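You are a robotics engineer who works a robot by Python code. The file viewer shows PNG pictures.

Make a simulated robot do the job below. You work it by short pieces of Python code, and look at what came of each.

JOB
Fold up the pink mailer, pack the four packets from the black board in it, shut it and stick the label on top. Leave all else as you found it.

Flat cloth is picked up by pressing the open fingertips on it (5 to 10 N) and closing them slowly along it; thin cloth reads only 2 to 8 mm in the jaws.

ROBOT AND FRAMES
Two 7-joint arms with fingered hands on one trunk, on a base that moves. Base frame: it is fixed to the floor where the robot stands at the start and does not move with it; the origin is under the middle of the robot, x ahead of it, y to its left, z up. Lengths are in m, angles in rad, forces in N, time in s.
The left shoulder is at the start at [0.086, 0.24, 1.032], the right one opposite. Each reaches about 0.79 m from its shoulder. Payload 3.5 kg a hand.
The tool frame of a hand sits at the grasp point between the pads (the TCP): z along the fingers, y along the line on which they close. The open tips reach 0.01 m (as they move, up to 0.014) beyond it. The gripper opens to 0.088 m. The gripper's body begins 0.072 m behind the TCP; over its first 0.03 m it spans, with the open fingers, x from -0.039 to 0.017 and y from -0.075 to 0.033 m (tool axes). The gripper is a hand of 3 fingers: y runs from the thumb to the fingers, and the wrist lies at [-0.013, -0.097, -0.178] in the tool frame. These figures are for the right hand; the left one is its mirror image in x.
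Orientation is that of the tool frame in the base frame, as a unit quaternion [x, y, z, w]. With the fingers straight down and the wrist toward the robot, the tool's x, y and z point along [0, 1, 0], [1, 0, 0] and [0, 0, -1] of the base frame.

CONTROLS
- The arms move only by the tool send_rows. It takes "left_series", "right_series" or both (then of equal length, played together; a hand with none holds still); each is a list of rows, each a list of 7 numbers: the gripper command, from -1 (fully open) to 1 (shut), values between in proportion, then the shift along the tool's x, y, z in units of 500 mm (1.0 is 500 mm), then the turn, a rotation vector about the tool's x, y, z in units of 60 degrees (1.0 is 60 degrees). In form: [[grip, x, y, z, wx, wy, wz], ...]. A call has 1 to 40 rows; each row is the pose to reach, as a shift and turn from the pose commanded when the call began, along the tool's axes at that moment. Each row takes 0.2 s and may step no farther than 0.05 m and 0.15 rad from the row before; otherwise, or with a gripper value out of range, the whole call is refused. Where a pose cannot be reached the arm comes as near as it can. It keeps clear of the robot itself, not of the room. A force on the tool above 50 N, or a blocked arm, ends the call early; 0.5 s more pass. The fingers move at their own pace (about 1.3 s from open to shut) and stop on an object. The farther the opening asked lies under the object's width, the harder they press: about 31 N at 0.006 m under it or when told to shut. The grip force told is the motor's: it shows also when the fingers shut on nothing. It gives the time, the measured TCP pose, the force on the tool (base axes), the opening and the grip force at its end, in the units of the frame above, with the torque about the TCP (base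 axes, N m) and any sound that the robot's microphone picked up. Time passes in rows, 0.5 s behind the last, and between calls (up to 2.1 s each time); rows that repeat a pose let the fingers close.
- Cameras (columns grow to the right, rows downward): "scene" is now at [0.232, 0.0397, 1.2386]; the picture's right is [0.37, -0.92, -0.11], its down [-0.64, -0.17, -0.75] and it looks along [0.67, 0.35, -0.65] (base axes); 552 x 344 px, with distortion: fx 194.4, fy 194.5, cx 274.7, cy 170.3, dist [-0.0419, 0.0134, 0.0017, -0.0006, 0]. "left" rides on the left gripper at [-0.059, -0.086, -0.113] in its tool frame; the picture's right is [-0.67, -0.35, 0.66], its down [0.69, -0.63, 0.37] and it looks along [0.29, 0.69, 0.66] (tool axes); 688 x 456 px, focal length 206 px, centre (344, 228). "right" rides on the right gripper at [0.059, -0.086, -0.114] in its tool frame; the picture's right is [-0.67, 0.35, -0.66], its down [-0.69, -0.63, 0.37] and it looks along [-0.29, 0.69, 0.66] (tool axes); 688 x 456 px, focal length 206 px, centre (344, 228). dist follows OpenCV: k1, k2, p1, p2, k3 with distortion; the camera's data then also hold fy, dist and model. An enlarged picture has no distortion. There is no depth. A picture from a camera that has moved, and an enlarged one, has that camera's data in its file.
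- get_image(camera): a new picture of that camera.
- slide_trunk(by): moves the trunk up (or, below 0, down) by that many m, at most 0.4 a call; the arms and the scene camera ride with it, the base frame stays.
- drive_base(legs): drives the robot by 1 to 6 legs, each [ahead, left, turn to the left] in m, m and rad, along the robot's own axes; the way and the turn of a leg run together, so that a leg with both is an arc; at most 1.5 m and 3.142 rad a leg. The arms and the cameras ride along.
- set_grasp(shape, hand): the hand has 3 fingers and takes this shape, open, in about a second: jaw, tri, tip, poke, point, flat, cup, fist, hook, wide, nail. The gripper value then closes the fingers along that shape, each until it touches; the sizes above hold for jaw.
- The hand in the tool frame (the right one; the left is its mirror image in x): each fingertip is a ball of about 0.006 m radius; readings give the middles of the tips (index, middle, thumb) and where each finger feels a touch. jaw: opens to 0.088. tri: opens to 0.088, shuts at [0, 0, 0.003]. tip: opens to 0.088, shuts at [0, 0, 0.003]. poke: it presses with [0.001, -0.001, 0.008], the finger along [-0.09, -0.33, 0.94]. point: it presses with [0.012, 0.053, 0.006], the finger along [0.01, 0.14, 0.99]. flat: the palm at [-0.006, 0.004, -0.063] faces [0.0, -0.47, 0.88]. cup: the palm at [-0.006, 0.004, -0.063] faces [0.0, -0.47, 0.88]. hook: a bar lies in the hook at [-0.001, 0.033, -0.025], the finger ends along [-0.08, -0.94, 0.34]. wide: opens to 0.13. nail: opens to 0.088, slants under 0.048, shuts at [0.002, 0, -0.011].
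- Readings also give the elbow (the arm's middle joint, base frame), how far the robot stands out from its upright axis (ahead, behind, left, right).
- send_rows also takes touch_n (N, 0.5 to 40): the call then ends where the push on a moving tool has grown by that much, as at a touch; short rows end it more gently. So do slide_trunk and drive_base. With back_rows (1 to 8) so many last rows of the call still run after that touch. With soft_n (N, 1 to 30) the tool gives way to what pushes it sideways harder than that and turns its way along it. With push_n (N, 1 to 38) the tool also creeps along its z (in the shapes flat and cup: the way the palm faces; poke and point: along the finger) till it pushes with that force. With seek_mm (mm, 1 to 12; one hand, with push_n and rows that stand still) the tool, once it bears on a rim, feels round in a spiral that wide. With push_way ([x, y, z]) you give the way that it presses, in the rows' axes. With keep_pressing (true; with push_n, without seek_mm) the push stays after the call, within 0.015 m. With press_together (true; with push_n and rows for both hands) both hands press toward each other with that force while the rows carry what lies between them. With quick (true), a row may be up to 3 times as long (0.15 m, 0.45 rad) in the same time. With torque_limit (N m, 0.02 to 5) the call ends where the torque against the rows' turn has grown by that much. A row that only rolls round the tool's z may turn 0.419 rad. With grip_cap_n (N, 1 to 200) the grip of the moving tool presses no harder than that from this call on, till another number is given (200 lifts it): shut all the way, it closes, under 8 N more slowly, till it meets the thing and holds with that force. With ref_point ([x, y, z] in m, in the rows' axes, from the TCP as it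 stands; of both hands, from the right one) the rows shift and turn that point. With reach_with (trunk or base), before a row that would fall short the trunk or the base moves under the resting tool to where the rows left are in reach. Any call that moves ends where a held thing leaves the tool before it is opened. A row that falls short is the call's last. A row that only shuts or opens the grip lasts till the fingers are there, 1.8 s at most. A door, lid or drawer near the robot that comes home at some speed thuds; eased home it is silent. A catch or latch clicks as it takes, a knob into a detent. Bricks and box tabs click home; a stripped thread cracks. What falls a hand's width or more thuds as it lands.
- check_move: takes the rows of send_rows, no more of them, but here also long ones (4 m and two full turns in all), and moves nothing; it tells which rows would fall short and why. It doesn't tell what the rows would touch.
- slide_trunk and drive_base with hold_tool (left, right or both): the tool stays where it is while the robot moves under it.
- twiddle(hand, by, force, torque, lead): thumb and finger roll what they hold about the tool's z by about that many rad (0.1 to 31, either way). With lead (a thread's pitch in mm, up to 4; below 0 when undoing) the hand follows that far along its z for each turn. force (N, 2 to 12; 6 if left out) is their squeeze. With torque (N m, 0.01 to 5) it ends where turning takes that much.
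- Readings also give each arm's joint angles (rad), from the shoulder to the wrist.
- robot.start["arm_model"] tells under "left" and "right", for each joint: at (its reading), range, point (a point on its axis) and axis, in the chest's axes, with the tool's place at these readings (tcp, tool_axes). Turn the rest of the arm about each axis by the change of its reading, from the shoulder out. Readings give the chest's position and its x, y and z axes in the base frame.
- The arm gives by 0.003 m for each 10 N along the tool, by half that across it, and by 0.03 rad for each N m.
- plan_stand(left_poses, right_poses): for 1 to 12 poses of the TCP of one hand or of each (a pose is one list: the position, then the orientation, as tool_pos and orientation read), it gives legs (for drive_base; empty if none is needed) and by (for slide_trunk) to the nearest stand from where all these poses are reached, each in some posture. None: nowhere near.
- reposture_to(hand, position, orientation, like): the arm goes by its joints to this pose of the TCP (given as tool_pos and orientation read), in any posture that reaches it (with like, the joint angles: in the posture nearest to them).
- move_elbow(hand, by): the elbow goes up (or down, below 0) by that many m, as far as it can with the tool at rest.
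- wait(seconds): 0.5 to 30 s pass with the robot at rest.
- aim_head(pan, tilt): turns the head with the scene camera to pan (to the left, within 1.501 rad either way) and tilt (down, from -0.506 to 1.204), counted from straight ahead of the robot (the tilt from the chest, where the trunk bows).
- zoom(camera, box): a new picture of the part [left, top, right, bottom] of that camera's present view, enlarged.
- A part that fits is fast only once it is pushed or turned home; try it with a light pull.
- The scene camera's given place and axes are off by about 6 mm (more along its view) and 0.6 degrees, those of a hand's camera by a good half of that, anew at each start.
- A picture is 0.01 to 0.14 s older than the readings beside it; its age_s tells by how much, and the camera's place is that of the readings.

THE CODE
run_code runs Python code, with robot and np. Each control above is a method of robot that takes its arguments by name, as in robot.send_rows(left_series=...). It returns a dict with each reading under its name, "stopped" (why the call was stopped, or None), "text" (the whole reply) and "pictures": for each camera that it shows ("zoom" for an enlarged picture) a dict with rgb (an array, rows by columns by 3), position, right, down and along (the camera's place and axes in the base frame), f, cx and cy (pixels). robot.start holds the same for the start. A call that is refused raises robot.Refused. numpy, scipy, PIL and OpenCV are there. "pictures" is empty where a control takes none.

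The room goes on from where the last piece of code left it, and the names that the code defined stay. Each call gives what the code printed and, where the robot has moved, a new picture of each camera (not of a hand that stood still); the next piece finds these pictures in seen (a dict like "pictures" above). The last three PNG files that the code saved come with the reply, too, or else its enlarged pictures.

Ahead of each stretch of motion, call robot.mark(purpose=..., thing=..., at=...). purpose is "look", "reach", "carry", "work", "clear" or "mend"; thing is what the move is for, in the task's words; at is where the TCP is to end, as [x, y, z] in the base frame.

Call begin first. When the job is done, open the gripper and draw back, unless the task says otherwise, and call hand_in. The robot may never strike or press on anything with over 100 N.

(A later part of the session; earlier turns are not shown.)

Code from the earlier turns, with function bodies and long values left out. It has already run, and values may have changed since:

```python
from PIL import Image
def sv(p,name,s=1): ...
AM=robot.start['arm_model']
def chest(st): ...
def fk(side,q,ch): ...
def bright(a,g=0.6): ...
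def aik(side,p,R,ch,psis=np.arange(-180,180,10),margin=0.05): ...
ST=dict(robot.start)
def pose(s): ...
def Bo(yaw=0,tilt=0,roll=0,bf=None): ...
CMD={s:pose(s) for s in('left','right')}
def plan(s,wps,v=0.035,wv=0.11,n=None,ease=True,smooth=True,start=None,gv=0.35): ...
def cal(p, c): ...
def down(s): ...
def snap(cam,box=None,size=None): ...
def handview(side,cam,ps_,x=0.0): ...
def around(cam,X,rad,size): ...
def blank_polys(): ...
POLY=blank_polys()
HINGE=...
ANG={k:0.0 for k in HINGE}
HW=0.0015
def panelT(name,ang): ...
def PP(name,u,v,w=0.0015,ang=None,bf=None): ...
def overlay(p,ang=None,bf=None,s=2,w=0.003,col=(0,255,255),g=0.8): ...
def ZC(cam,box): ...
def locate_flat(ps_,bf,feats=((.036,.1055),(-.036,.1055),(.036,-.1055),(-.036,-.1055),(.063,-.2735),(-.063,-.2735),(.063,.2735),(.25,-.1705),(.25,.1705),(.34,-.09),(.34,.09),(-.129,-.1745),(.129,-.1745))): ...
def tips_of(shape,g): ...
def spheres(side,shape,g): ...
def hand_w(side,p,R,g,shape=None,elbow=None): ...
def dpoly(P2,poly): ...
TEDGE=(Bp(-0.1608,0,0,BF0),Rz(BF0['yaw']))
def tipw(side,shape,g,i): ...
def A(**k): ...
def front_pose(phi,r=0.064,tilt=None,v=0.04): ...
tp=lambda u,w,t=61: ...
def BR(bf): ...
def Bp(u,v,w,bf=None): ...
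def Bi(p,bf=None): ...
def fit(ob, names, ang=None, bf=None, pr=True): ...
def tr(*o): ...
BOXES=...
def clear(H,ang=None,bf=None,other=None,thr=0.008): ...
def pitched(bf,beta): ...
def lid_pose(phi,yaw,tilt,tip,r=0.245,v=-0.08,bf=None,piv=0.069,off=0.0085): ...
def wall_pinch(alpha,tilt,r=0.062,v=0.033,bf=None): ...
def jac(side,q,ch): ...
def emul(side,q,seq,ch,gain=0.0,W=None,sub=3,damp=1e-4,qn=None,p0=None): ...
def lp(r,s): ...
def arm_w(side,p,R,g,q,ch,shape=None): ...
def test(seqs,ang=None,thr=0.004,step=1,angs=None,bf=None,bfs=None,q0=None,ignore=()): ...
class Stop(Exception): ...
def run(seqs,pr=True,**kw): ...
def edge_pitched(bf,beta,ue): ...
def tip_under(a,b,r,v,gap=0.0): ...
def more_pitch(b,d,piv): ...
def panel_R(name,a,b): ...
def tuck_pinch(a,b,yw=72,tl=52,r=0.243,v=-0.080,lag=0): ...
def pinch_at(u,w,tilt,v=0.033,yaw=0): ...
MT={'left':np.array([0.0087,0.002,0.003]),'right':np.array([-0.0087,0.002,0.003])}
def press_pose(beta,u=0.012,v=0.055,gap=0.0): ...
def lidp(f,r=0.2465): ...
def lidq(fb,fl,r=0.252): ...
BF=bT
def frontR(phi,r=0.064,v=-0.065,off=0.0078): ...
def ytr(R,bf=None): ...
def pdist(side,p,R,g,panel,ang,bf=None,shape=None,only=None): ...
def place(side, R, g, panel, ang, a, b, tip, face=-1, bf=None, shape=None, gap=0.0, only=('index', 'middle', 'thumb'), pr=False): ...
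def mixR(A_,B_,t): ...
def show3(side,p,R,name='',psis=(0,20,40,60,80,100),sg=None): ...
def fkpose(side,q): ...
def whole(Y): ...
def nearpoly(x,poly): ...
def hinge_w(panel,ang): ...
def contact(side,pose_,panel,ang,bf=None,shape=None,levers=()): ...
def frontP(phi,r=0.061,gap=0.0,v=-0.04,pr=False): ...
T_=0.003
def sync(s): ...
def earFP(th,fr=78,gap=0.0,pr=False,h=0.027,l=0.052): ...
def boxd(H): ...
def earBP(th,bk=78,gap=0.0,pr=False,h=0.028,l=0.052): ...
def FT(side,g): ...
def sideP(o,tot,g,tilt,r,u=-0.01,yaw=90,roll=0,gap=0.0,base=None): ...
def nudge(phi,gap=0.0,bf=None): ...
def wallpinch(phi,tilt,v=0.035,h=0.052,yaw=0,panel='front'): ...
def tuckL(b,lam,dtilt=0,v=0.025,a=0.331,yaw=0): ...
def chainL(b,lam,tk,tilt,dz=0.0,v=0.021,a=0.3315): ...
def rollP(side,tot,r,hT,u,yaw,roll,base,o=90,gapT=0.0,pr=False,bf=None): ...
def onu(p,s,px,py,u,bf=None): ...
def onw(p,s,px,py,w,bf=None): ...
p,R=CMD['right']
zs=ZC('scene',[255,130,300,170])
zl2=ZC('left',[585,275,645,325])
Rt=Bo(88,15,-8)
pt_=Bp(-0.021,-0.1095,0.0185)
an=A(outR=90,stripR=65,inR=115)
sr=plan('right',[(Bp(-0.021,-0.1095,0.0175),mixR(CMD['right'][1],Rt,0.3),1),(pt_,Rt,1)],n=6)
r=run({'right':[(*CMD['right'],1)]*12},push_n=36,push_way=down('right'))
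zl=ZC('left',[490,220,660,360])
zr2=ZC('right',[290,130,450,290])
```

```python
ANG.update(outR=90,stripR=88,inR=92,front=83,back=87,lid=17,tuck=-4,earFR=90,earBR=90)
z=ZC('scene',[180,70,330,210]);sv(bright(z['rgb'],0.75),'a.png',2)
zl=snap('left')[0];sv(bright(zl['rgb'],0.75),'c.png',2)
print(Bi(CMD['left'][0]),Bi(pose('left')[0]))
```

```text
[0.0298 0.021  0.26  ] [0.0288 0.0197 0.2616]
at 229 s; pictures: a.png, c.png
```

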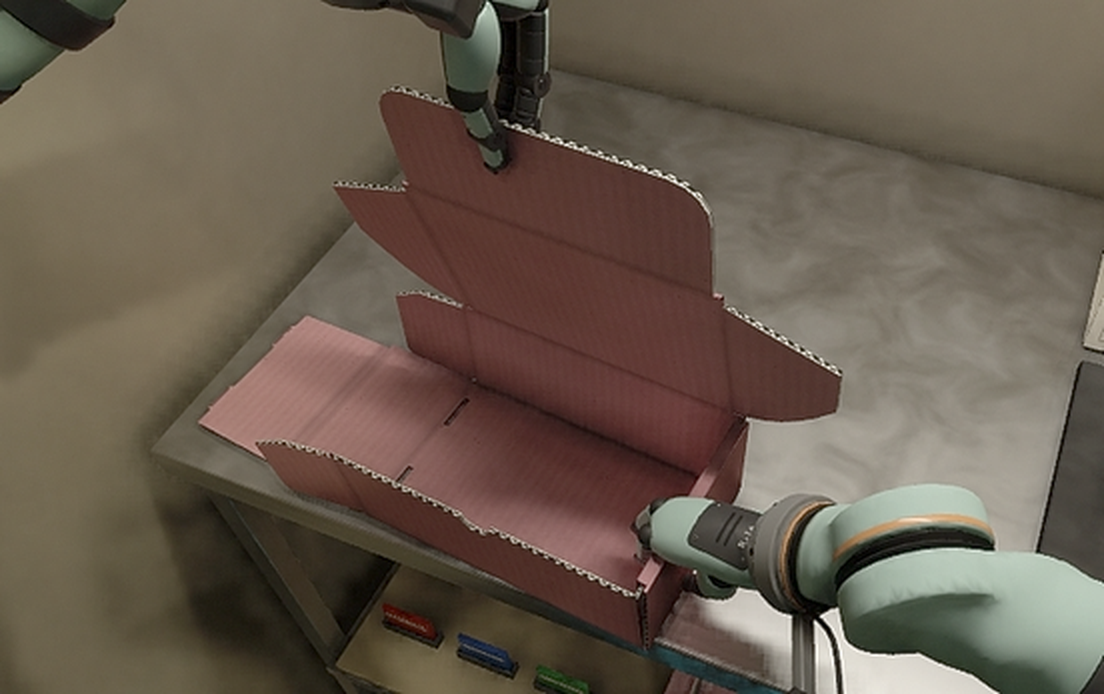

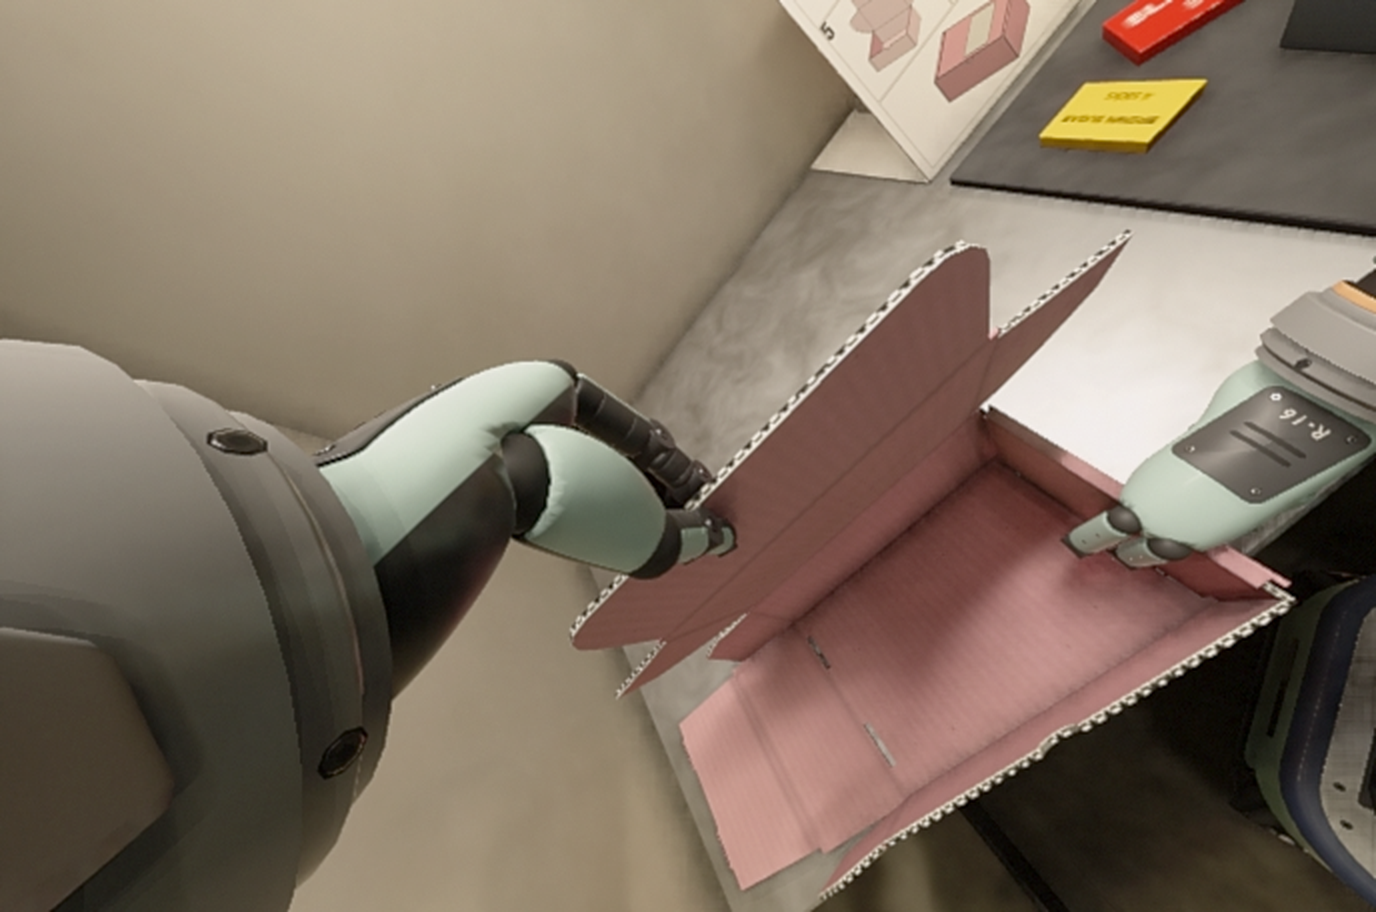

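```python
ob=[(z,2,'inL',0.0635,0.2735,T_,307,316),(z,2,'inL',-0.0635,0.2735,T_,198,423),(z,2,'outL',0.0705,0.191,T_,389,346),(z,2,'front',-0.147,-0.1095,HW,637,597),(z,2,'outR',-0.0705,-0.112,0,647,648),
(z,2,'dustR',0.25,-0.1705,HW,841,376),(z,2,'dustL',0.25,0.1705,HW,334,185),(z,2,'lid',0.28,-0.102,HW,723,298),(z,2,'earBL',0.129,0.1745,HW,398,295),(z,2,'outR',0.0705,-0.191,0,748,421),(z,2,'earFL',-0.129,0.1745,HW,258,444),
(zl,2,'inL',0.0635,0.2735,T_,679,724),(zl,2,'inL',-0.0635,0.2735,T_,743,889),(zl,2,'front',-0.147,-0.1095,HW,1290,600),(zl,2,'outR',-0.0705,-0.191,0,1291,583),(zl,2,'outR',0.0705,-0.191,0,990,406)]
an,bf=fit(ob,['x','y','yaw','front','back','lid','earFL','earBL'],ANG,BF)
BF.update(bf);ANG.update(an);ch=chest(ST)
def MIR(side,yaw,tilt,roll,bf): return Bo(yaw,tilt,roll,bf) if side=='right' else Bo(-yaw,tilt,-roll,bf)
GS=0.9
def earFLP(th,bf,fr=83,gap=0.0,h=0.027,l=0.052):
    R=MIR('left',np.interp(th,[0,60,150],[100,92,100]),np.interp(th,[0,60,110,150],[30,38,42,44]),np.interp(th,[0,60,150],[-20,-6,5]),bf)
    return place('left',R,GS,'earFL',A(front=fr,earFL=th),-0.069-h,0.1095+l,MT['left'],gap=gap,bf=bf)
def earBLP(th,bf,bk=84,gap=0.0,h=0.028,l=0.052):
    R=MIR('left',np.interp(th,[-8,40,100,150],[68,70,74,74]),np.interp(th,[-8,40,100,150],[34,38,42,44]),np.interp(th,[-8,40,150],[12,5,-5]),bf)
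    return place('left',R,GS,'earBL',A(back=bk,earBL=th),0.069+h,0.1095+l,[-0.005,0.004,0.003],gap=gap,bf=bf)
def sideLP(o,tot,g,tilt,r,u,yaw,roll,bf,base,gap=0.0):
    an=dict(base);an.update(outL=o,stripL=tot/2,inL=tot/2)
    return place('left',MIR('left',yaw,tilt,roll,bf),g,'inL',an,u,0.197+r,FT('left',g),gap=gap,only=('index','middle'),bf=bf),an
def moved(pose_,b0,b1):
    M=BR(b1)@BR(b0).T;return b1['c']+M@(pose_[0]-b0['c']),M@pose_[1]
def trial(c,psi,pr=True):
    b={'c':np.array([*c,0.8]),'yaw':psi};base=A(back=84,lid=2,tuck=0)
    pr_,Rr=pose('right');sr=[]
    for t in np.linspace(0,1,13)[1:]:
        bt={'c':BF['c']*(1-t)+b['c']*t,'yaw':BF['yaw']*(1-t)+psi*t};sr.append((*moved((pr_,Rr),BF,bt),1))
    Qr=emul('right',ST['right_joint angles'],sr,ch);B=[boxd(arm_w('right',*x,q,ch)) for x,q in zip(sr,Qr)]
    print('R end q',Qr[-1].round(2),'elbow',fk('right',Qr[-1],ch)[2][3].round(2),{k:min(x[k] for x in B) for k in B[0]})
    pe=earFLP(-10,b,gap=0.01);p0,R0=CMD['left']
    s0=plan('left',[(p0+[-0.02,0.0,0.05],R0,0.5),(Bp(-0.12,0.16,0.2,b),mixR(R0,pe[1],0.7),GS),pe]);q=np.array(ST['left_joint angles'])
    s1=[earFLP(t,b) for t in(0,30,60,90,120,150,120,80)]+[(Bp(0.03,0.195,0.036,b),MIR('left',72,35,5,b),GS)]+[earBLP(t,b) for t in(-5,30,60,90,120,150,120,80)]
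    KL=[(0,0,-1,55,0.068,-0.015,78,0),(20,10,-1,54,0.067,-0.015,80,0),(50,10,-1,49,0.066,-0.015,84,0),(80,10,-1,43,0.064,-0.012,88,0),(91,35,-1,39,0.062,-0.012,88,-3),(91,72,-0.9,32,0.058,-0.012,88,-6)]
    s2=[(Bp(0,0.31,0.03,b),MIR('left',76,50,0,b),0)]+[sideLP(*k,b,base)[0] for k in KL]+[(Bp(-0.012,0.1095,0.02,b),MIR('left',88,15,-6,b),1)]
    for nm,s in(('to ear',s0),('ears',s1),('side',s2)):
        Q=emul('left',q,s,ch,sub=5);q=Q[-1];lo,hi=np.array(AM['left']['range']).T;m=np.minimum(Q-lo,hi-Q);E=np.array([fk('left',x,ch)[2][3] for x in Q])
        W=[];Tb=[]
        for x,qq in zip(s,Q):
            n,P,r=arm_w('left',*x,qq,ch);T=(P-TEDGE[0])@TEDGE[1];W.append((0.33-T[:,1]-r).min());i=[k in('wrist','forearm','elbow','cam') for k in n]
            Tb.append((np.hypot(np.maximum(-T[:,0],0),np.maximum(np.maximum(T[:,2],-0.035-T[:,2]),0))-r)[i].min())
        print('  ',nm,q.round(2),'elb',E[-1].round(2),'margin',m.min().round(2),m.min(0).argmin()+1,'wall',round(min(W),3),'table',round(min(Tb),3))
for c,psi in[((0.69,0.205),50),((0.68,0.20),40),((0.71,0.22),60)]:
    print(c,psi);trial(c,psi)
```

```text
{'front': 86.2, 'back': 88.4, 'lid': 15.3, 'earFL': -9.6, 'earBL': -2.9} {'c': array([0.6255, 0.3509, 0.8   ]), 'yaw': np.float64(0.2794)} res mm [1.5 1.7 5.2 2.7 0.5 2.2 0.2 0.9 0.4 0.7 0.8 2.9 2.9 1.7 1.4 1.1]
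(0.69, 0.205) 50
R end q [ 0.95  0.8  -0.92  1.06  2.58 -1.52 -1.37] elbow [ 0.65 -0.18  1.04] {'dispenser': 14, 'label': 22, 'board': 49, 'card': 35}
   to ear [ 0.46  0.91 -1.05  2.14  0.85 -0.3  -0.35] elb [0.14 0.52 0.98] margin 0.0 4 wall 0.015 table 0.16
   ears [ 0.39  0.68 -0.72  1.82  1.11 -0.24 -0.29] elb [0.16 0.47 0.93] margin 0.4 4 wall 0.002 table 0.052
   side [ 0.79  0.74 -1.05  1.87  1.   -0.72  0.21] elb [0.25 0.51 1.  ] margin 0.44 4 wall -0.031 table 0.116
(0.68, 0.2) 40
R end q [ 0.8   0.95 -0.9   1.38  2.44 -1.21 -1.27] elbow [ 0.64 -0.24  1.04] {'dispenser': 13, 'label': 22, 'board': 35, 'card': 84}
   to ear [ 0.24  0.74 -0.62  2.02  1.77 -0.82 -1.16] elb [0.11 0.47 0.94] margin 0.0 4 wall 0.008 table 0.144
   ears [ 0.41  0.6  -0.58  1.67  1.88 -0.55 -0.95] elb [0.18 0.46 0.93] margin 0.54 4 wall 0.05 table 0.042
   side [ 0.74  0.7  -0.92  1.77  1.42 -0.81 -0.3 ] elb [0.25 0.5  0.98] margin 0.14 5 wall 0.012 table 0.112
(0.71, 0.22) 60
R end q [ 1.23  0.43 -0.92  0.21  2.73 -2.02 -1.55] elbow [ 0.65 -0.04  1.07] {'dispenser': 16, 'label': 23, 'board': 50, 'card': -17}
   to ear [ 0.49  0.81 -1.13  2.17  0.14 -0.49  0.45] elb [0.16 0.5  0.96] margin 0.0 4 wall 0.022 table 0.161
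   ears [ 0.33  0.62 -0.72  1.89  0.18 -0.33  0.63] elb [0.15 0.45 0.92] margin 0.36 4 wall 0.038 table 0.058
   side [ 0.96  0.77 -1.28  1.9   0.61 -0.72  0.82] elb [0.28 0.52 1.03] margin 0.34 4 wall 0.01 table 0.116
at 229 s; pictures: none, as the robot has not moved
```

```python
def armcheck(side,q,s,nm='',sub=4):
    Q=emul(side,q,s,ch,sub=sub);lo,hi=np.array(AM[side]['range']).T;m=np.minimum(Q-lo,hi-Q);E=np.array([fk(side,x,ch)[2][3] for x in Q])
    W=[];Tb=[]
    for j,(x,qq) in enumerate(zip(s,Q)):
        n,P,r=arm_w(side,*x,qq,ch);T=(P-TEDGE[0])@TEDGE[1];d=0.33-T[:,1]-r;W.append((round(d.min(),3),n[d.argmin()],j));i=[k in('wrist','forearm','elbow','cam') for k in n]
        Tb.append((np.hypot(np.maximum(-T[:,0],0),np.maximum(np.maximum(T[:,2],-0.035-T[:,2]),0))-r)[i].min())
    print('  ',nm,Q[-1].round(2),'elb',E[-1].round(2),'margin',m.min().round(2),m.min(0).argmin()+1,'wall',min(W),'table',round(min(Tb),3),'dq',np.abs(np.diff(Q,axis=0)).max().round(2))
    return Q[-1]
def trial(c,psi,y0=66):
    b={'c':np.array([*c,0.8]),'yaw':psi};base=A(back=84,lid=2,tuck=0)
    pr_,Rr=pose('right');sr=[]
    for t in np.linspace(0,1,13)[1:]:
        bt={'c':BF['c']*(1-t)+b['c']*t,'yaw':BF['yaw']*(1-t)+psi*t};sr.append((*moved((pr_,Rr),BF,bt),1))
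    Qr=emul('right',ST['right_joint angles'],sr,ch);B=[boxd(arm_w('right',*x,q,ch)) for x,q in zip(sr,Qr)]
    print(c,psi,'R end q',Qr[-1].round(2),{k:min(x[k] for x in B) for k in B[0]},'crease front end',[round(float(((Bp(u,0.112,0,b)-TEDGE[0])@TEDGE[1])[0]),3) for u in(-0.069,-0.015)],'flap end',[round(float(((Bp(u,0.276,0,b)-TEDGE[0])@TEDGE[1])[0]),3) for u in(-0.063,-0.02)],'right corner',Bp(-0.0705,-0.1135,0,b).round(3))
    pe=earFLP(-10,b,gap=0.01);p0,R0=CMD['left']
    s0=plan('left',[(p0+[0.0,0.0,0.04],R0,0.5),(np.array([0.60,0.36,1.0]),mixR(R0,pe[1],0.4),GS),(Bp(-0.11,0.2,0.09,b),mixR(R0,pe[1],0.85),GS),pe]);q=np.array(ST['left_joint angles'])
    s1=plan('left',[earFLP(t,b) for t in(0,30,60,90,120,150,120,80)]+[(Bp(0.03,0.195,0.036,b),MIR('left',72,35,5,b),GS)]+[earBLP(t,b) for t in(-5,30,60,90,120,150,120,80)],start=s0[-1][:2])
    KL=[(0,0,-1,52,0.068,-0.025,y0,0),(20,10,-1,52,0.067,-0.022,y0+2,0),(50,10,-1,48,0.066,-0.018,y0+8,0),(80,10,-1,43,0.064,-0.014,82,0),(91,35,-1,39,0.062,-0.012,86,-3),(91,72,-0.9,32,0.058,-0.012,88,-6)]
    s2=plan('left',[(Bp(-0.02,0.31,0.03,b),MIR('left',y0,50,0,b),0)]+[sideLP(*k,b,base)[0] for k in KL]+[(Bp(-0.012,0.1095,0.02,b),MIR('left',88,15,-6,b),1)],start=s1[-1][:2])
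    for nm,s in(('to ear',s0),('ears',s1),('side',s2)): q=armcheck('left',q,s,nm)
for c,psi in[((0.69,0.195),40),((0.69,0.195),45),((0.70,0.195),52),((0.67,0.19),32)]: trial(c,psi)
```

```text
(0.69, 0.195) 40 R end q [ 0.81  0.95 -0.89  1.34  2.47 -1.25 -1.29] {'dispenser': 11, 'label': 22, 'board': 30, 'card': 74} crease front end [0.003, 0.048] flap end [-0.085, -0.05] right corner [0.709 0.063 0.8  ]
   to ear [ 0.24  0.67 -0.59  2.    1.74 -0.89 -1.12] elb [0.12 0.46 0.92] margin 0.19 4 wall (np.float64(0.017), 'forearm', 7) table 0.137 dq 0.24
   ears [ 0.41  0.54 -0.53  1.64  1.81 -0.6  -0.91] elb [0.19 0.45 0.92] margin 0.55 4 wall (np.float64(0.065), 'forearm', 12) table 0.044 dq 0.2
   side [ 0.72  0.63 -0.85  1.73  1.41 -0.88 -0.31] elb [0.25 0.49 0.97] margin 0.39 5 wall (np.float64(0.054), 'forearm', 15) table 0.076 dq 0.15
(0.69, 0.195) 45 R end q [ 0.87  0.89 -0.9   1.21  2.53 -1.38 -1.33] {'dispenser': 14, 'label': 22, 'board': 34, 'card': 55} crease front end [-0.001, 0.041] flap end [-0.101, -0.068] right corner [0.72  0.065 0.8  ]
   to ear [ 0.28  0.77 -0.76  2.08  1.49 -0.62 -0.96] elb [0.12 0.48 0.94] margin 0.1 4 wall (np.float64(0.017), 'forearm', 6) table 0.15 dq 0.25
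   ears [ 0.46  0.69 -0.75  1.75  1.6  -0.27 -0.74] elb [0.18 0.48 0.94] margin 0.46 4 wall (np.float64(0.036), 'forearm', 12) table 0.051 dq 0.19
   side [ 0.75  0.69 -0.96  1.81  1.21 -0.78 -0.06] elb [0.25 0.5  0.98] margin 0.4 5 wall (np.float64(0.023), 'forearm', 15) table 0.089 dq 0.23
(0.7, 0.195) 52 R end q [ 0.98  0.77 -0.92  0.94  2.63 -1.63 -1.4 ] {'dispenser': 15, 'label': 22, 'board': 41, 'card': 19} crease front end [0.005, 0.042] flap end [-0.11, -0.081] right corner [0.746 0.07  0.8  ]
   to ear [ 0.35  0.77 -0.92  2.14  0.88 -0.47 -0.4 ] elb [0.13 0.48 0.94] margin 0.04 4 wall (np.float64(0.016), 'forearm', 6) table 0.157 dq 0.17
   ears [ 0.88  0.9  -1.41  1.85  2.    0.48 -1.14] elb [0.23 0.54 1.03] margin 0.39 4 wall (np.float64(-0.011), 'forearm', 12) table 0.058 dq 0.44
   side [ 1.58  0.71 -2.03  1.86  2.73  0.47 -1.44] elb [0.37 0.5  1.17] margin 0.14 5 wall (np.float64(-0.02), 'forearm', 14) table 0.101 dq 0.26
(0.67, 0.19) 32 R end q [ 0.7   1.07 -0.89  1.61  2.32 -0.95 -1.2 ] {'dispenser': -4, 'label': 22, 'board': 21, 'card': 127} crease front end [-0.009, 0.04] flap end [-0.077, -0.038] right corner [0.67  0.056 0.8  ]
   to ear [ 0.22  0.62 -0.45  1.92  1.97 -1.2  -1.21] elb [0.12 0.45 0.92] margin 0.27 4 wall (np.float64(0.019), 'forearm', 6) table 0.13 dq 0.22
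   ears [ 0.43  0.46 -0.42  1.54  1.98 -0.9  -0.99] elb [0.2  0.43 0.91] margin 0.53 5 wall (np.float64(0.081), 'forearm', 11) table 0.042 dq 0.21
   side [ 0.67  0.59 -0.73  1.68  1.62 -1.06 -0.54] elb [0.25 0.47 0.96] margin 0.33 5 wall (np.float64(0.013), 'wrist', 5) table 0.068 dq 0.16
at 229 s; pictures: none, as the robot has not moved
```

```python
import inspect
print({k:v for k,v in ST.items() if k not in('text','pictures','arm_model')})
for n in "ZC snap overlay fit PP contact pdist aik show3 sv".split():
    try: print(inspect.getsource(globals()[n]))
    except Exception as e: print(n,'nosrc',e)
print(POLY,HINGE,BOXES)
ps=snap('scene')[0]; sv(ps,'s.png',2)
pl=snap('left')[0]; sv(pl,'l.png',1.5)
pr_=snap('right')[0]; sv(pr_,'r.png',1.5)
```

```text
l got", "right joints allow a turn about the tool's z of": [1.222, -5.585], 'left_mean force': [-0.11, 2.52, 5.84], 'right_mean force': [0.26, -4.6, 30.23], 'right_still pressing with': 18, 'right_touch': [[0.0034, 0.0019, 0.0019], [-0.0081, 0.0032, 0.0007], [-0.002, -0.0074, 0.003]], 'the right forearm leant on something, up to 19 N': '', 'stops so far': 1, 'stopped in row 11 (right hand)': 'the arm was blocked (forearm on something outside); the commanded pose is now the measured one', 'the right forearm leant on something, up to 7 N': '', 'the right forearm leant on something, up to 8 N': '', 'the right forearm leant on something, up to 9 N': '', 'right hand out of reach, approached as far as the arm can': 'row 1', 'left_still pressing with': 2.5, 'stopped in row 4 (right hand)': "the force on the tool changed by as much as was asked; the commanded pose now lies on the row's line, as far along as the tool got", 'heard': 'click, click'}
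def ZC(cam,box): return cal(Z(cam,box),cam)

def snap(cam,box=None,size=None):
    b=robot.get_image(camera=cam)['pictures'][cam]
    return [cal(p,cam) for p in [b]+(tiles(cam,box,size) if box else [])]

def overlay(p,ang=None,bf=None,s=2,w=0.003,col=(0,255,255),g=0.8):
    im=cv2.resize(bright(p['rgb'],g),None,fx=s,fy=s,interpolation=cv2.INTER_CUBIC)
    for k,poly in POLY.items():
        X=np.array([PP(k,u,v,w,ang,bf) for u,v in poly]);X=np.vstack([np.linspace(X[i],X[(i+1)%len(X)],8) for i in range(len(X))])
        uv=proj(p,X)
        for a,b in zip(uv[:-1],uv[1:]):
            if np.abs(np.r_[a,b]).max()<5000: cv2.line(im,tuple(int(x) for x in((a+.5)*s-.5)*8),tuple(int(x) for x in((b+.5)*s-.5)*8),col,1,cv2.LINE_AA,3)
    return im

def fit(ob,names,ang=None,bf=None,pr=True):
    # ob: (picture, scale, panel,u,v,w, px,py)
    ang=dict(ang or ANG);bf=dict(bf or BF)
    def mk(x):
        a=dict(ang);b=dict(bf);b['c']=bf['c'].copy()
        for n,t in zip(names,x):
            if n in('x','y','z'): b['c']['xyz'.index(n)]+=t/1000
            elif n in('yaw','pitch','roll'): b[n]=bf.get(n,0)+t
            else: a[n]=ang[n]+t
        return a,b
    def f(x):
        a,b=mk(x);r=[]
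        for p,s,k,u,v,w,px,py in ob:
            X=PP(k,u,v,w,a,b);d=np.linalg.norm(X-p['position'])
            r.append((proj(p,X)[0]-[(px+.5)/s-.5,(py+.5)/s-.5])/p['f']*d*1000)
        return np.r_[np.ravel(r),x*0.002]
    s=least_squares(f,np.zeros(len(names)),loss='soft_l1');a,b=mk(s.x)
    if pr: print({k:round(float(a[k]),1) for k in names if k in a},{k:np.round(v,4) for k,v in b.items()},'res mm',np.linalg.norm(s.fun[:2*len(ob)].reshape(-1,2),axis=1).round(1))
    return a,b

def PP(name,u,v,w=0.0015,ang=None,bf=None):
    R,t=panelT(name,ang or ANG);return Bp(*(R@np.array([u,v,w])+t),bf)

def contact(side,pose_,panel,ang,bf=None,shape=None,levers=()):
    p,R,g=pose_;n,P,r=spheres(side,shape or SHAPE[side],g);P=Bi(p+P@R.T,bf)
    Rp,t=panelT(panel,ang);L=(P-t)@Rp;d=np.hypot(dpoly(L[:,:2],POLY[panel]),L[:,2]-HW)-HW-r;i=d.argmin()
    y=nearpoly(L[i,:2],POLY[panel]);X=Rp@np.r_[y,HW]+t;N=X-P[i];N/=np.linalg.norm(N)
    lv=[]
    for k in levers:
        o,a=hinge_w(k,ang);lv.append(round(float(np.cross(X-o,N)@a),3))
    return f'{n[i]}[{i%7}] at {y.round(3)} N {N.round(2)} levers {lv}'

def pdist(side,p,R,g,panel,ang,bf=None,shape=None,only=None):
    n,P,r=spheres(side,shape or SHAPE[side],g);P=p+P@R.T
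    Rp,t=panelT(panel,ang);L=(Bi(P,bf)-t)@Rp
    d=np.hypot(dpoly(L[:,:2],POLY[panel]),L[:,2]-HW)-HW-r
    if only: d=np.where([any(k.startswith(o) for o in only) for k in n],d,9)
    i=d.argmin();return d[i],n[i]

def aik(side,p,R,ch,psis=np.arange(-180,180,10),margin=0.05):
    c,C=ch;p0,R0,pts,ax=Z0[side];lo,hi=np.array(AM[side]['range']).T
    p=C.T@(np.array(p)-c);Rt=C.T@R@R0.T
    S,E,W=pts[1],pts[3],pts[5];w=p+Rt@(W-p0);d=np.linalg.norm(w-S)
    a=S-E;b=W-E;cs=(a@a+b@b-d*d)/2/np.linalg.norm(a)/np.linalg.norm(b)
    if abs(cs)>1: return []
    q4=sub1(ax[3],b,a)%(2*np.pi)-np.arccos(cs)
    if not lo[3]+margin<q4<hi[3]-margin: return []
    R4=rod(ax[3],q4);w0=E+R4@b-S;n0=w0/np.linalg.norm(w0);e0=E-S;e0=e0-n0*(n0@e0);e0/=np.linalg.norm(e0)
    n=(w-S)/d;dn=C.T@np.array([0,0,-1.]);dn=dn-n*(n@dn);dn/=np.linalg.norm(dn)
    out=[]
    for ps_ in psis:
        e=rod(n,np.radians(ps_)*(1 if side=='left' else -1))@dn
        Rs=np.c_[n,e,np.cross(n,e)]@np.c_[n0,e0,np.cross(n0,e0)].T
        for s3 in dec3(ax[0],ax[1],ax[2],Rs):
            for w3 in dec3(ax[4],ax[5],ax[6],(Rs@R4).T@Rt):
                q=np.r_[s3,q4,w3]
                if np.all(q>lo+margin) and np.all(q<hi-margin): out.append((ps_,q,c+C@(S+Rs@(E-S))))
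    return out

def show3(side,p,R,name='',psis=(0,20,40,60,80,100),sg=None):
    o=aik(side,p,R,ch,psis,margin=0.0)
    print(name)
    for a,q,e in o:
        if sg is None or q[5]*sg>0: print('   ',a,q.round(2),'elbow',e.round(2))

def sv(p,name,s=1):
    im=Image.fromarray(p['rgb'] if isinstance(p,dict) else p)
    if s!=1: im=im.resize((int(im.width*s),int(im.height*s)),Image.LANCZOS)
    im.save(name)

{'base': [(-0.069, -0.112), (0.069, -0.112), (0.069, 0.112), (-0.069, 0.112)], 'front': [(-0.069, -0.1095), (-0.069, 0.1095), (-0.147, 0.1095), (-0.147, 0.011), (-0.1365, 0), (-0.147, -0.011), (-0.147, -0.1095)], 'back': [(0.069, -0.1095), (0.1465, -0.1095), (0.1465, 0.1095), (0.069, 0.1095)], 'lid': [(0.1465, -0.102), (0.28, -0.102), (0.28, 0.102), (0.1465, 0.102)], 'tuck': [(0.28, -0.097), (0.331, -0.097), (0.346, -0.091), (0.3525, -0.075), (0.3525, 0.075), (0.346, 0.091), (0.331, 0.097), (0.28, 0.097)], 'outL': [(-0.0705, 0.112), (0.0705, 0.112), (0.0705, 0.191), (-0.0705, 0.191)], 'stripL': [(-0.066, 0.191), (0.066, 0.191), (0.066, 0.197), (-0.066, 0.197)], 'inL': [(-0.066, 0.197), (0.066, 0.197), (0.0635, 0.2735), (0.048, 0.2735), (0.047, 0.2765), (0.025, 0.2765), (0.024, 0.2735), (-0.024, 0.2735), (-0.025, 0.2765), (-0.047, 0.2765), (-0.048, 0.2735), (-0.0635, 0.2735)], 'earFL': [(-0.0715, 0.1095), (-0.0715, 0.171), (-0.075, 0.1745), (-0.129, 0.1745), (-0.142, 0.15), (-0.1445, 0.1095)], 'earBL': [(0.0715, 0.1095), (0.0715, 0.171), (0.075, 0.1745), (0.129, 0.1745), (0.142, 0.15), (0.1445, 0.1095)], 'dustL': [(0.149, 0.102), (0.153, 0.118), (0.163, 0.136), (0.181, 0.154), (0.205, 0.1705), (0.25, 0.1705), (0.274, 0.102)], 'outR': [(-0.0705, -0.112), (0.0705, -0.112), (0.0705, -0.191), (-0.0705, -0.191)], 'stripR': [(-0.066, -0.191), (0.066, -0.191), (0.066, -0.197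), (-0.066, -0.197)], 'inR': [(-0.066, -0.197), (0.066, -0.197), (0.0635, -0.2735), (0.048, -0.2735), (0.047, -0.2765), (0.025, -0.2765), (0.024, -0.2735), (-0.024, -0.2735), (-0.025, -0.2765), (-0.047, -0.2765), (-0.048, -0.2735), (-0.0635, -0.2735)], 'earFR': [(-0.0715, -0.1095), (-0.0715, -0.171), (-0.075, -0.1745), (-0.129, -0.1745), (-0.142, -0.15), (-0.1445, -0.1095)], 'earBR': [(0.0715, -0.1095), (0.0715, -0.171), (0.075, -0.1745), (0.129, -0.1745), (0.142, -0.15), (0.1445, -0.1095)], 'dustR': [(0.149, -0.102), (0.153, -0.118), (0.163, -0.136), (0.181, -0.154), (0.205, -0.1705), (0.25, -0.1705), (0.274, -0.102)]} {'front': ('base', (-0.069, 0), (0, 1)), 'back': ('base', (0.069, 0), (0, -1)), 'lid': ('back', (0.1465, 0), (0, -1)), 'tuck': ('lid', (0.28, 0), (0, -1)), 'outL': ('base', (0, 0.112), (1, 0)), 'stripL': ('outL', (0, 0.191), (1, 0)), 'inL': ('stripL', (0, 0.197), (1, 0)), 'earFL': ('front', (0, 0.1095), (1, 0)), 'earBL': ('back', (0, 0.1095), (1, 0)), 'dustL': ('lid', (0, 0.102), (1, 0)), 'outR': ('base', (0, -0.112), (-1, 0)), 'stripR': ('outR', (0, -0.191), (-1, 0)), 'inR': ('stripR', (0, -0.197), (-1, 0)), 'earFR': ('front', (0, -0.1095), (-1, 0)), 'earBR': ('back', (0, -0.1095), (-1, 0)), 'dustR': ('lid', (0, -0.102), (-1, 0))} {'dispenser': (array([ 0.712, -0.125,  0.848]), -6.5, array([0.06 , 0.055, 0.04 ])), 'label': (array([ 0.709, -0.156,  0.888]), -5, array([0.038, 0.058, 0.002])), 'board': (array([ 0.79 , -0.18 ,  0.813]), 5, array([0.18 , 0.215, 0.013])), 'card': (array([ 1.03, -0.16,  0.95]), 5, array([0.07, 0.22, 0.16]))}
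at 229 s; pictures: s.png, l.png, r.png
```

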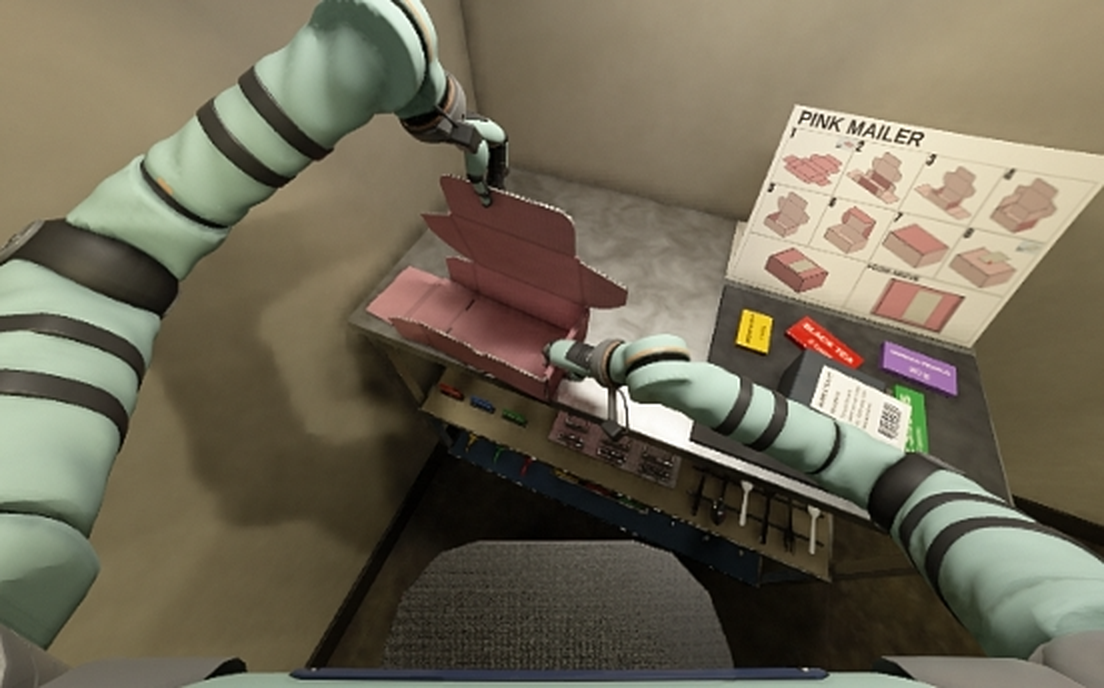

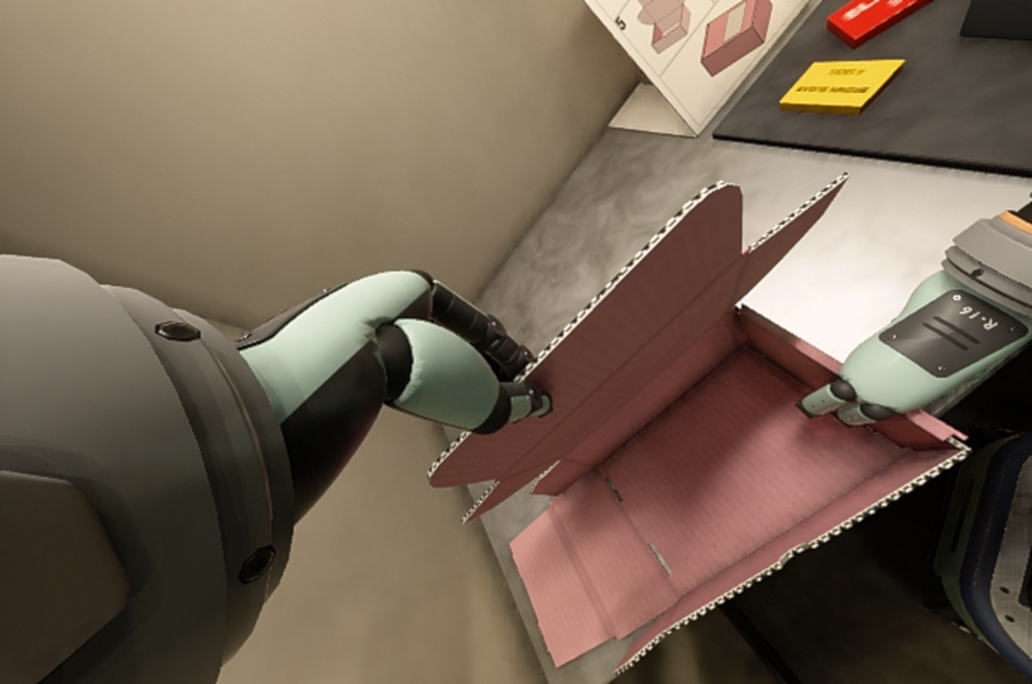

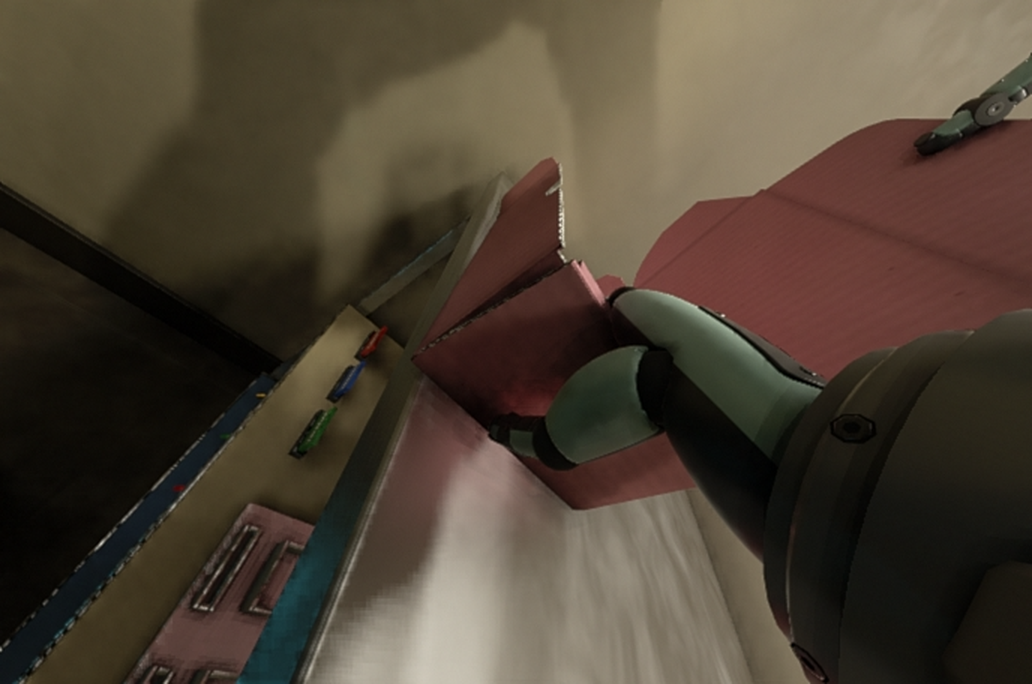

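```python
p=ZC('scene',[355,45,552,180]); sv(p,'card.png',2)
p2=ZC('scene',[350,140,500,235]); sv(p2,'pk.png',2)
p3=ZC('scene',[180,80,330,205]); Image.fromarray(overlay(p3,s=2)).save('box.png')
print(p['rgb'].shape)
```

```text
(347, 552, 3)
at 229 s; pictures: card.png, pk.png, box.png
```

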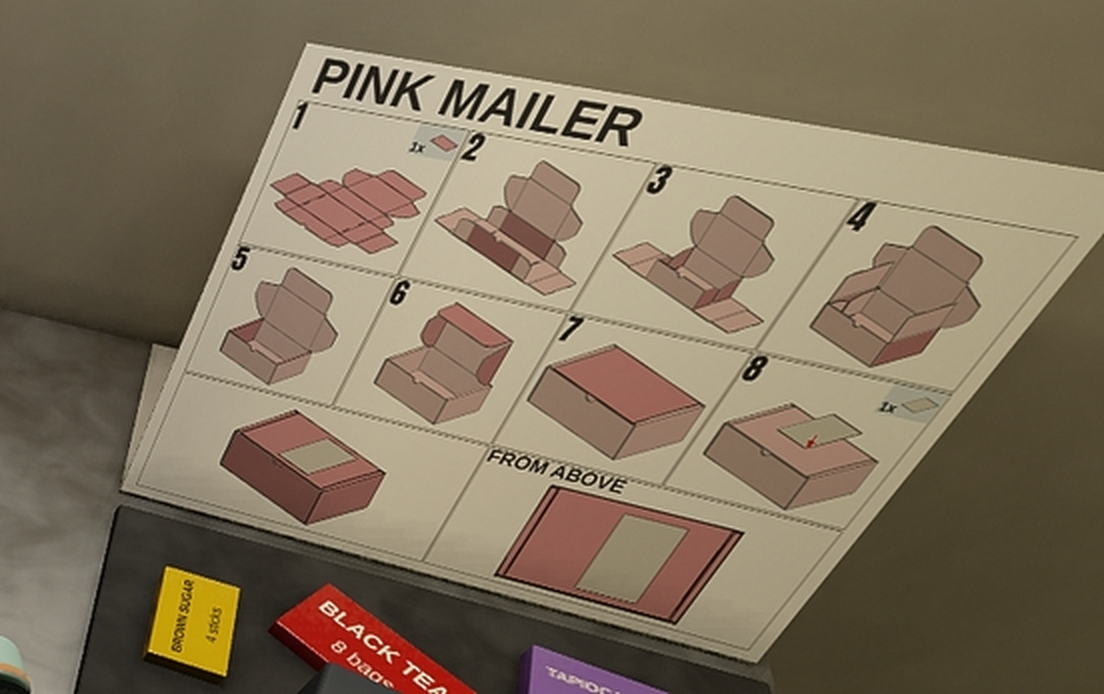

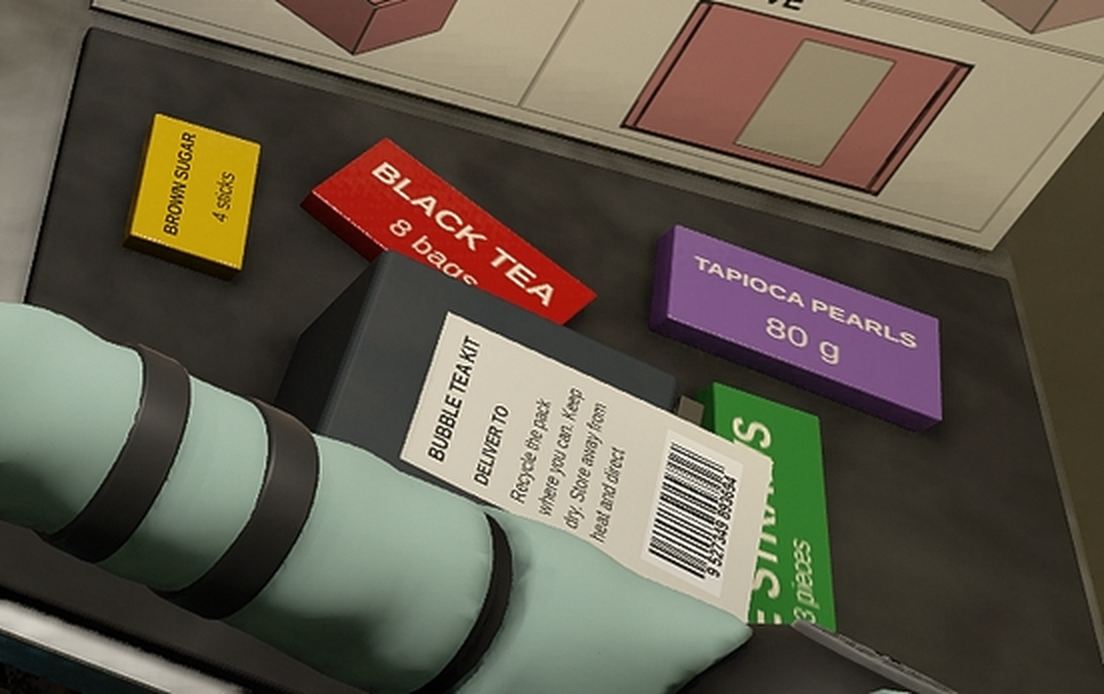

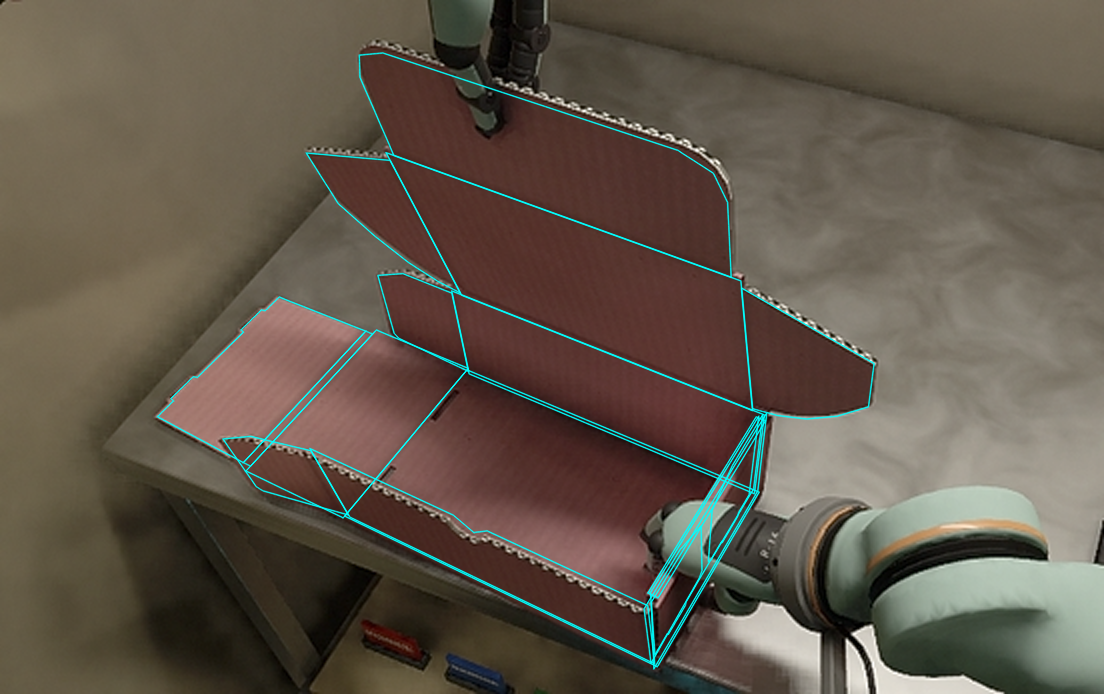

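```python
ch=chest(ST)
trial((0.69,0.195),40)
trial((0.69,0.20),38)
for lam in(-14,-20):
    x=chainL(85,lam,0,-8);print(x[0].round(3));show3('left',x[0],x[1],psis=(40,60,80),sg=-1)
```

```text
(0.69, 0.195) 40 R end q [ 0.81  0.95 -0.89  1.34  2.47 -1.25 -1.29] {'dispenser': 11, 'label': 22, 'board': 30, 'card': 74} crease front end [0.003, 0.048] flap end [-0.085, -0.05] right corner [0.709 0.063 0.8  ]
   to ear [ 0.24  0.67 -0.59  2.    1.74 -0.89 -1.12] elb [0.12 0.46 0.92] margin 0.19 4 wall (np.float64(0.017), 'forearm', 7) table 0.137 dq 0.24
   ears [ 0.41  0.54 -0.53  1.64  1.81 -0.6  -0.91] elb [0.19 0.45 0.92] margin 0.55 4 wall (np.float64(0.065), 'forearm', 12) table 0.044 dq 0.2
   side [ 0.72  0.63 -0.85  1.73  1.41 -0.88 -0.31] elb [0.25 0.49 0.97] margin 0.39 5 wall (np.float64(0.054), 'forearm', 15) table 0.076 dq 0.15
(0.69, 0.2) 38 R end q [ 0.8   0.95 -0.88  1.38  2.43 -1.19 -1.27] {'dispenser': 13, 'label': 22, 'board': 33, 'card': 82} crease front end [0.006, 0.051] flap end [-0.078, -0.042] right corner [0.704 0.067 0.8  ]
   to ear [ 0.23  0.65 -0.53  1.96  1.83 -1.   -1.16] elb [0.12 0.45 0.92] margin 0.23 4 wall (np.float64(0.018), 'forearm', 6) table 0.132 dq 0.24
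   ears [ 0.42  0.5  -0.48  1.59  1.88 -0.71 -0.95] elb [0.19 0.44 0.92] margin 0.59 5 wall (np.float64(0.072), 'forearm', 12) table 0.043 dq 0.21
   side [ 0.71  0.62 -0.8   1.69  1.5  -0.93 -0.41] elb [0.25 0.48 0.97] margin 0.38 5 wall (np.float64(0.038), 'wrist', 5) table 0.072 dq 0.16
[0.762 0.373 1.057]

    40 [ 1.57  0.24 -0.4   0.75  1.3  -1.81  0.65] elbow [0.42 0.38 1.15]
    60 [ 1.63  0.34 -0.73  0.75  1.55 -1.67  0.67] elbow [0.41 0.4  1.17]
    80 [ 1.73  0.42 -1.06  0.75  1.8  -1.52  0.66] elbow [0.41 0.41 1.19]
[0.78  0.373 1.049]

    40 [ 1.67  0.17 -0.4   0.48  1.23 -1.65  0.49] elbow [0.43 0.36 1.17]
    60 [ 1.72  0.24 -0.73  0.48  1.52 -1.56  0.51] elbow [0.43 0.37 1.18]
    80 [ 1.78  0.29 -1.07  0.48  1.81 -1.46  0.5 ] elbow [0.42 0.37 1.2 ]
at 229 s; pictures: none, as the robot has not moved
```

```python
BN={'c':np.array([0.69,0.197,0.8]),'yaw':39.0}
print(AM['right']['range'])
pr0,Rr0=pose('right');sr=[]
for t in np.linspace(0,1,13)[1:]:
    bt={'c':BF['c']*(1-t)+BN['c']*t,'yaw':BF['yaw']*(1-t)+BN['yaw']*t};sr.append((*moved((pr0,Rr0),BF,bt),1))
Qr=emul('right',ST['right_joint angles'],sr,ch)
for x,q in zip(sr,Qr): print(x[0].round(3),q.round(2),fk('right',q,ch)[2][3].round(3),boxd(arm_w('right',*x,q,ch)))
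for a,q,e in aik('right',sr[-1][0],sr[-1][1],ch,psis=(30,40,50,60,70,80,90)):
    if q[5]<0: print(a,q.round(2),e.round(3),boxd(arm_w('right',*sr[-1],q,ch)))
for a,q,e in aik('right',pr0,Rr0,ch,psis=(30,40,50,60,70,80,90)):
    if q[5]<0: print('now',a,q.round(2),e.round(3),boxd(arm_w('right',pr0,Rr0,1,q,ch)))
```

```text
[[-1.15192, 2.96706], [-0.40143, 2.56563], [-2.56563, 2.56563], [0.03491, 2.51327], [-2.86234, 2.86234], [-2.86234, 2.86234], [-3.00197, 3.00197]]
[0.616 0.228 0.817] [ 0.63  0.67 -0.91  1.93  0.84 -0.88  0.32] [ 0.592 -0.199  0.96 ] {'dispenser': 13, 'label': 22, 'board': 63, 'card': 283}
[0.627 0.214 0.817] [ 0.67  0.76 -0.94  1.92  0.96 -0.78  0.2 ] [ 0.605 -0.212  0.979] {'dispenser': 23, 'label': 28, 'board': 82, 'card': 262}
[0.639 0.201 0.817] [ 0.71  0.83 -0.98  1.89  1.09 -0.69  0.05] [ 0.617 -0.223  0.999] {'dispenser': 33, 'label': 38, 'board': 73, 'card': 242}
[0.65  0.188 0.817] [ 0.77  0.9  -1.04  1.86  1.26 -0.6  -0.14] [ 0.628 -0.231  1.02 ] {'dispenser': 39, 'label': 43, 'board': 61, 'card': 222}
[0.662 0.176 0.817] [ 0.81  0.96 -1.09  1.82  1.49 -0.55 -0.38] [ 0.635 -0.237  1.037] {'dispenser': 44, 'label': 48, 'board': 54, 'card': 203}
[0.674 0.164 0.817] [ 0.82  0.98 -1.08  1.77  1.73 -0.57 -0.63] [ 0.636 -0.242  1.043] {'dispenser': 44, 'label': 48, 'board': 51, 'card': 185}
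[0.685 0.152 0.817] [ 0.8   0.99 -1.03  1.72  1.93 -0.66 -0.83] [ 0.634 -0.246  1.042] {'dispenser': 42, 'label': 46, 'board': 50, 'card': 167}
[0.697 0.141 0.817] [ 0.78  0.99 -0.98  1.66  2.08 -0.76 -0.97] [ 0.632 -0.248  1.04 ] {'dispenser': 40, 'label': 44, 'board': 50, 'card': 149}
[0.708 0.13  0.817] [ 0.77  0.98 -0.94  1.59  2.19 -0.87 -1.08] [ 0.632 -0.248  1.039] {'dispenser': 37, 'label': 43, 'board': 50, 'card': 131}
[0.719 0.119 0.817] [ 0.77  0.97 -0.91  1.52  2.29 -0.99 -1.16] [ 0.632 -0.246  1.038] {'dispenser': 28, 'label': 43, 'board': 50, 'card': 113}
[0.731 0.108 0.817] [ 0.78  0.96 -0.89  1.44  2.38 -1.1  -1.22] [ 0.634 -0.242  1.039] {'dispenser': 19, 'label': 42, 'board': 40, 'card': 95}
[0.742 0.098 0.817] [ 0.8   0.95 -0.88  1.36  2.45 -1.22 -1.28] [ 0.637 -0.237  1.04 ] {'dispenser': 11, 'label': 38, 'board': 31, 'card': 78}
30 [ 0.6   0.47 -0.07  1.29  2.02 -1.93 -0.9 ] [ 0.569 -0.172  0.939] {'dispenser': -11, 'label': -8, 'board': 31, 'card': 78}
40 [ 0.61  0.57 -0.21  1.29  2.08 -1.78 -0.96] [ 0.58  -0.191  0.953] {'dispenser': -1, 'label': 0, 'board': 31, 'card': 78}
50 [ 0.64  0.67 -0.36  1.29  2.16 -1.64 -1.02] [ 0.593 -0.207  0.97 ] {'dispenser': 11, 'label': 13, 'board': 31, 'card': 78}
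60 [ 0.69  0.76 -0.52  1.29  2.25 -1.5  -1.1 ] [ 0.605 -0.22   0.99 ] {'dispenser': 11, 'label': 28, 'board': 31, 'card': 78}
70 [ 0.76  0.85 -0.7   1.29  2.35 -1.38 -1.18] [ 0.618 -0.228  1.012] {'dispenser': 11, 'label': 38, 'board': 31, 'card': 78}
80 [ 0.84  0.92 -0.88  1.29  2.47 -1.26 -1.28] [ 0.629 -0.232  1.036] {'dispenser': 11, 'label': 38, 'board': 31, 'card': 78}
90 [ 0.95  0.97 -1.09  1.29  2.61 -1.15 -1.39] [ 0.64  -0.231  1.06 ] {'dispenser': 11, 'label': 38, 'board': 31, 'card': 78}
now 30 [ 0.41  0.34 -0.6   1.9   0.84 -1.17  0.09] [ 0.502 -0.163  0.893] {'dispenser': 58, 'label': 81, 'board': 38, 'card': 304}
now 40 [ 0.5   0.45 -0.71  1.9   0.82 -1.08  0.22] [ 0.534 -0.175  0.912] {'dispenser': 35, 'label': 57, 'board': 29, 'card': 301}
now 50 [ 0.6   0.55 -0.84  1.9   0.79 -0.99  0.35] [ 0.564 -0.182  0.936] {'dispenser': 9, 'label': 29, 'board': 40, 'card': 295}
now 60 [ 0.71  0.64 -0.98  1.9   0.74 -0.91  0.5 ] [ 0.591 -0.184  0.963] {'dispenser': 11, 'label': 21, 'board': 69, 'card': 284}
now 70 [ 0.84  0.71 -1.13  1.9   0.68 -0.83  0.67] [ 0.615 -0.181  0.993] {'dispenser': 39, 'label': 40, 'board': 94, 'card': 256}
now 80 [ 0.98  0.75 -1.3   1.9   0.59 -0.76  0.86] [ 0.635 -0.173  1.025] {'dispenser': 61, 'label': 65, 'board': 106, 'card': 233}
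now 90 [ 1.13  0.78 -1.47  1.9   0.48 -0.7   1.07] [ 0.651 -0.16   1.058] {'dispenser': 83, 'label': 91, 'board': 106, 'card': 214}
at 229 s; pictures: none, as the robot has not moved
```

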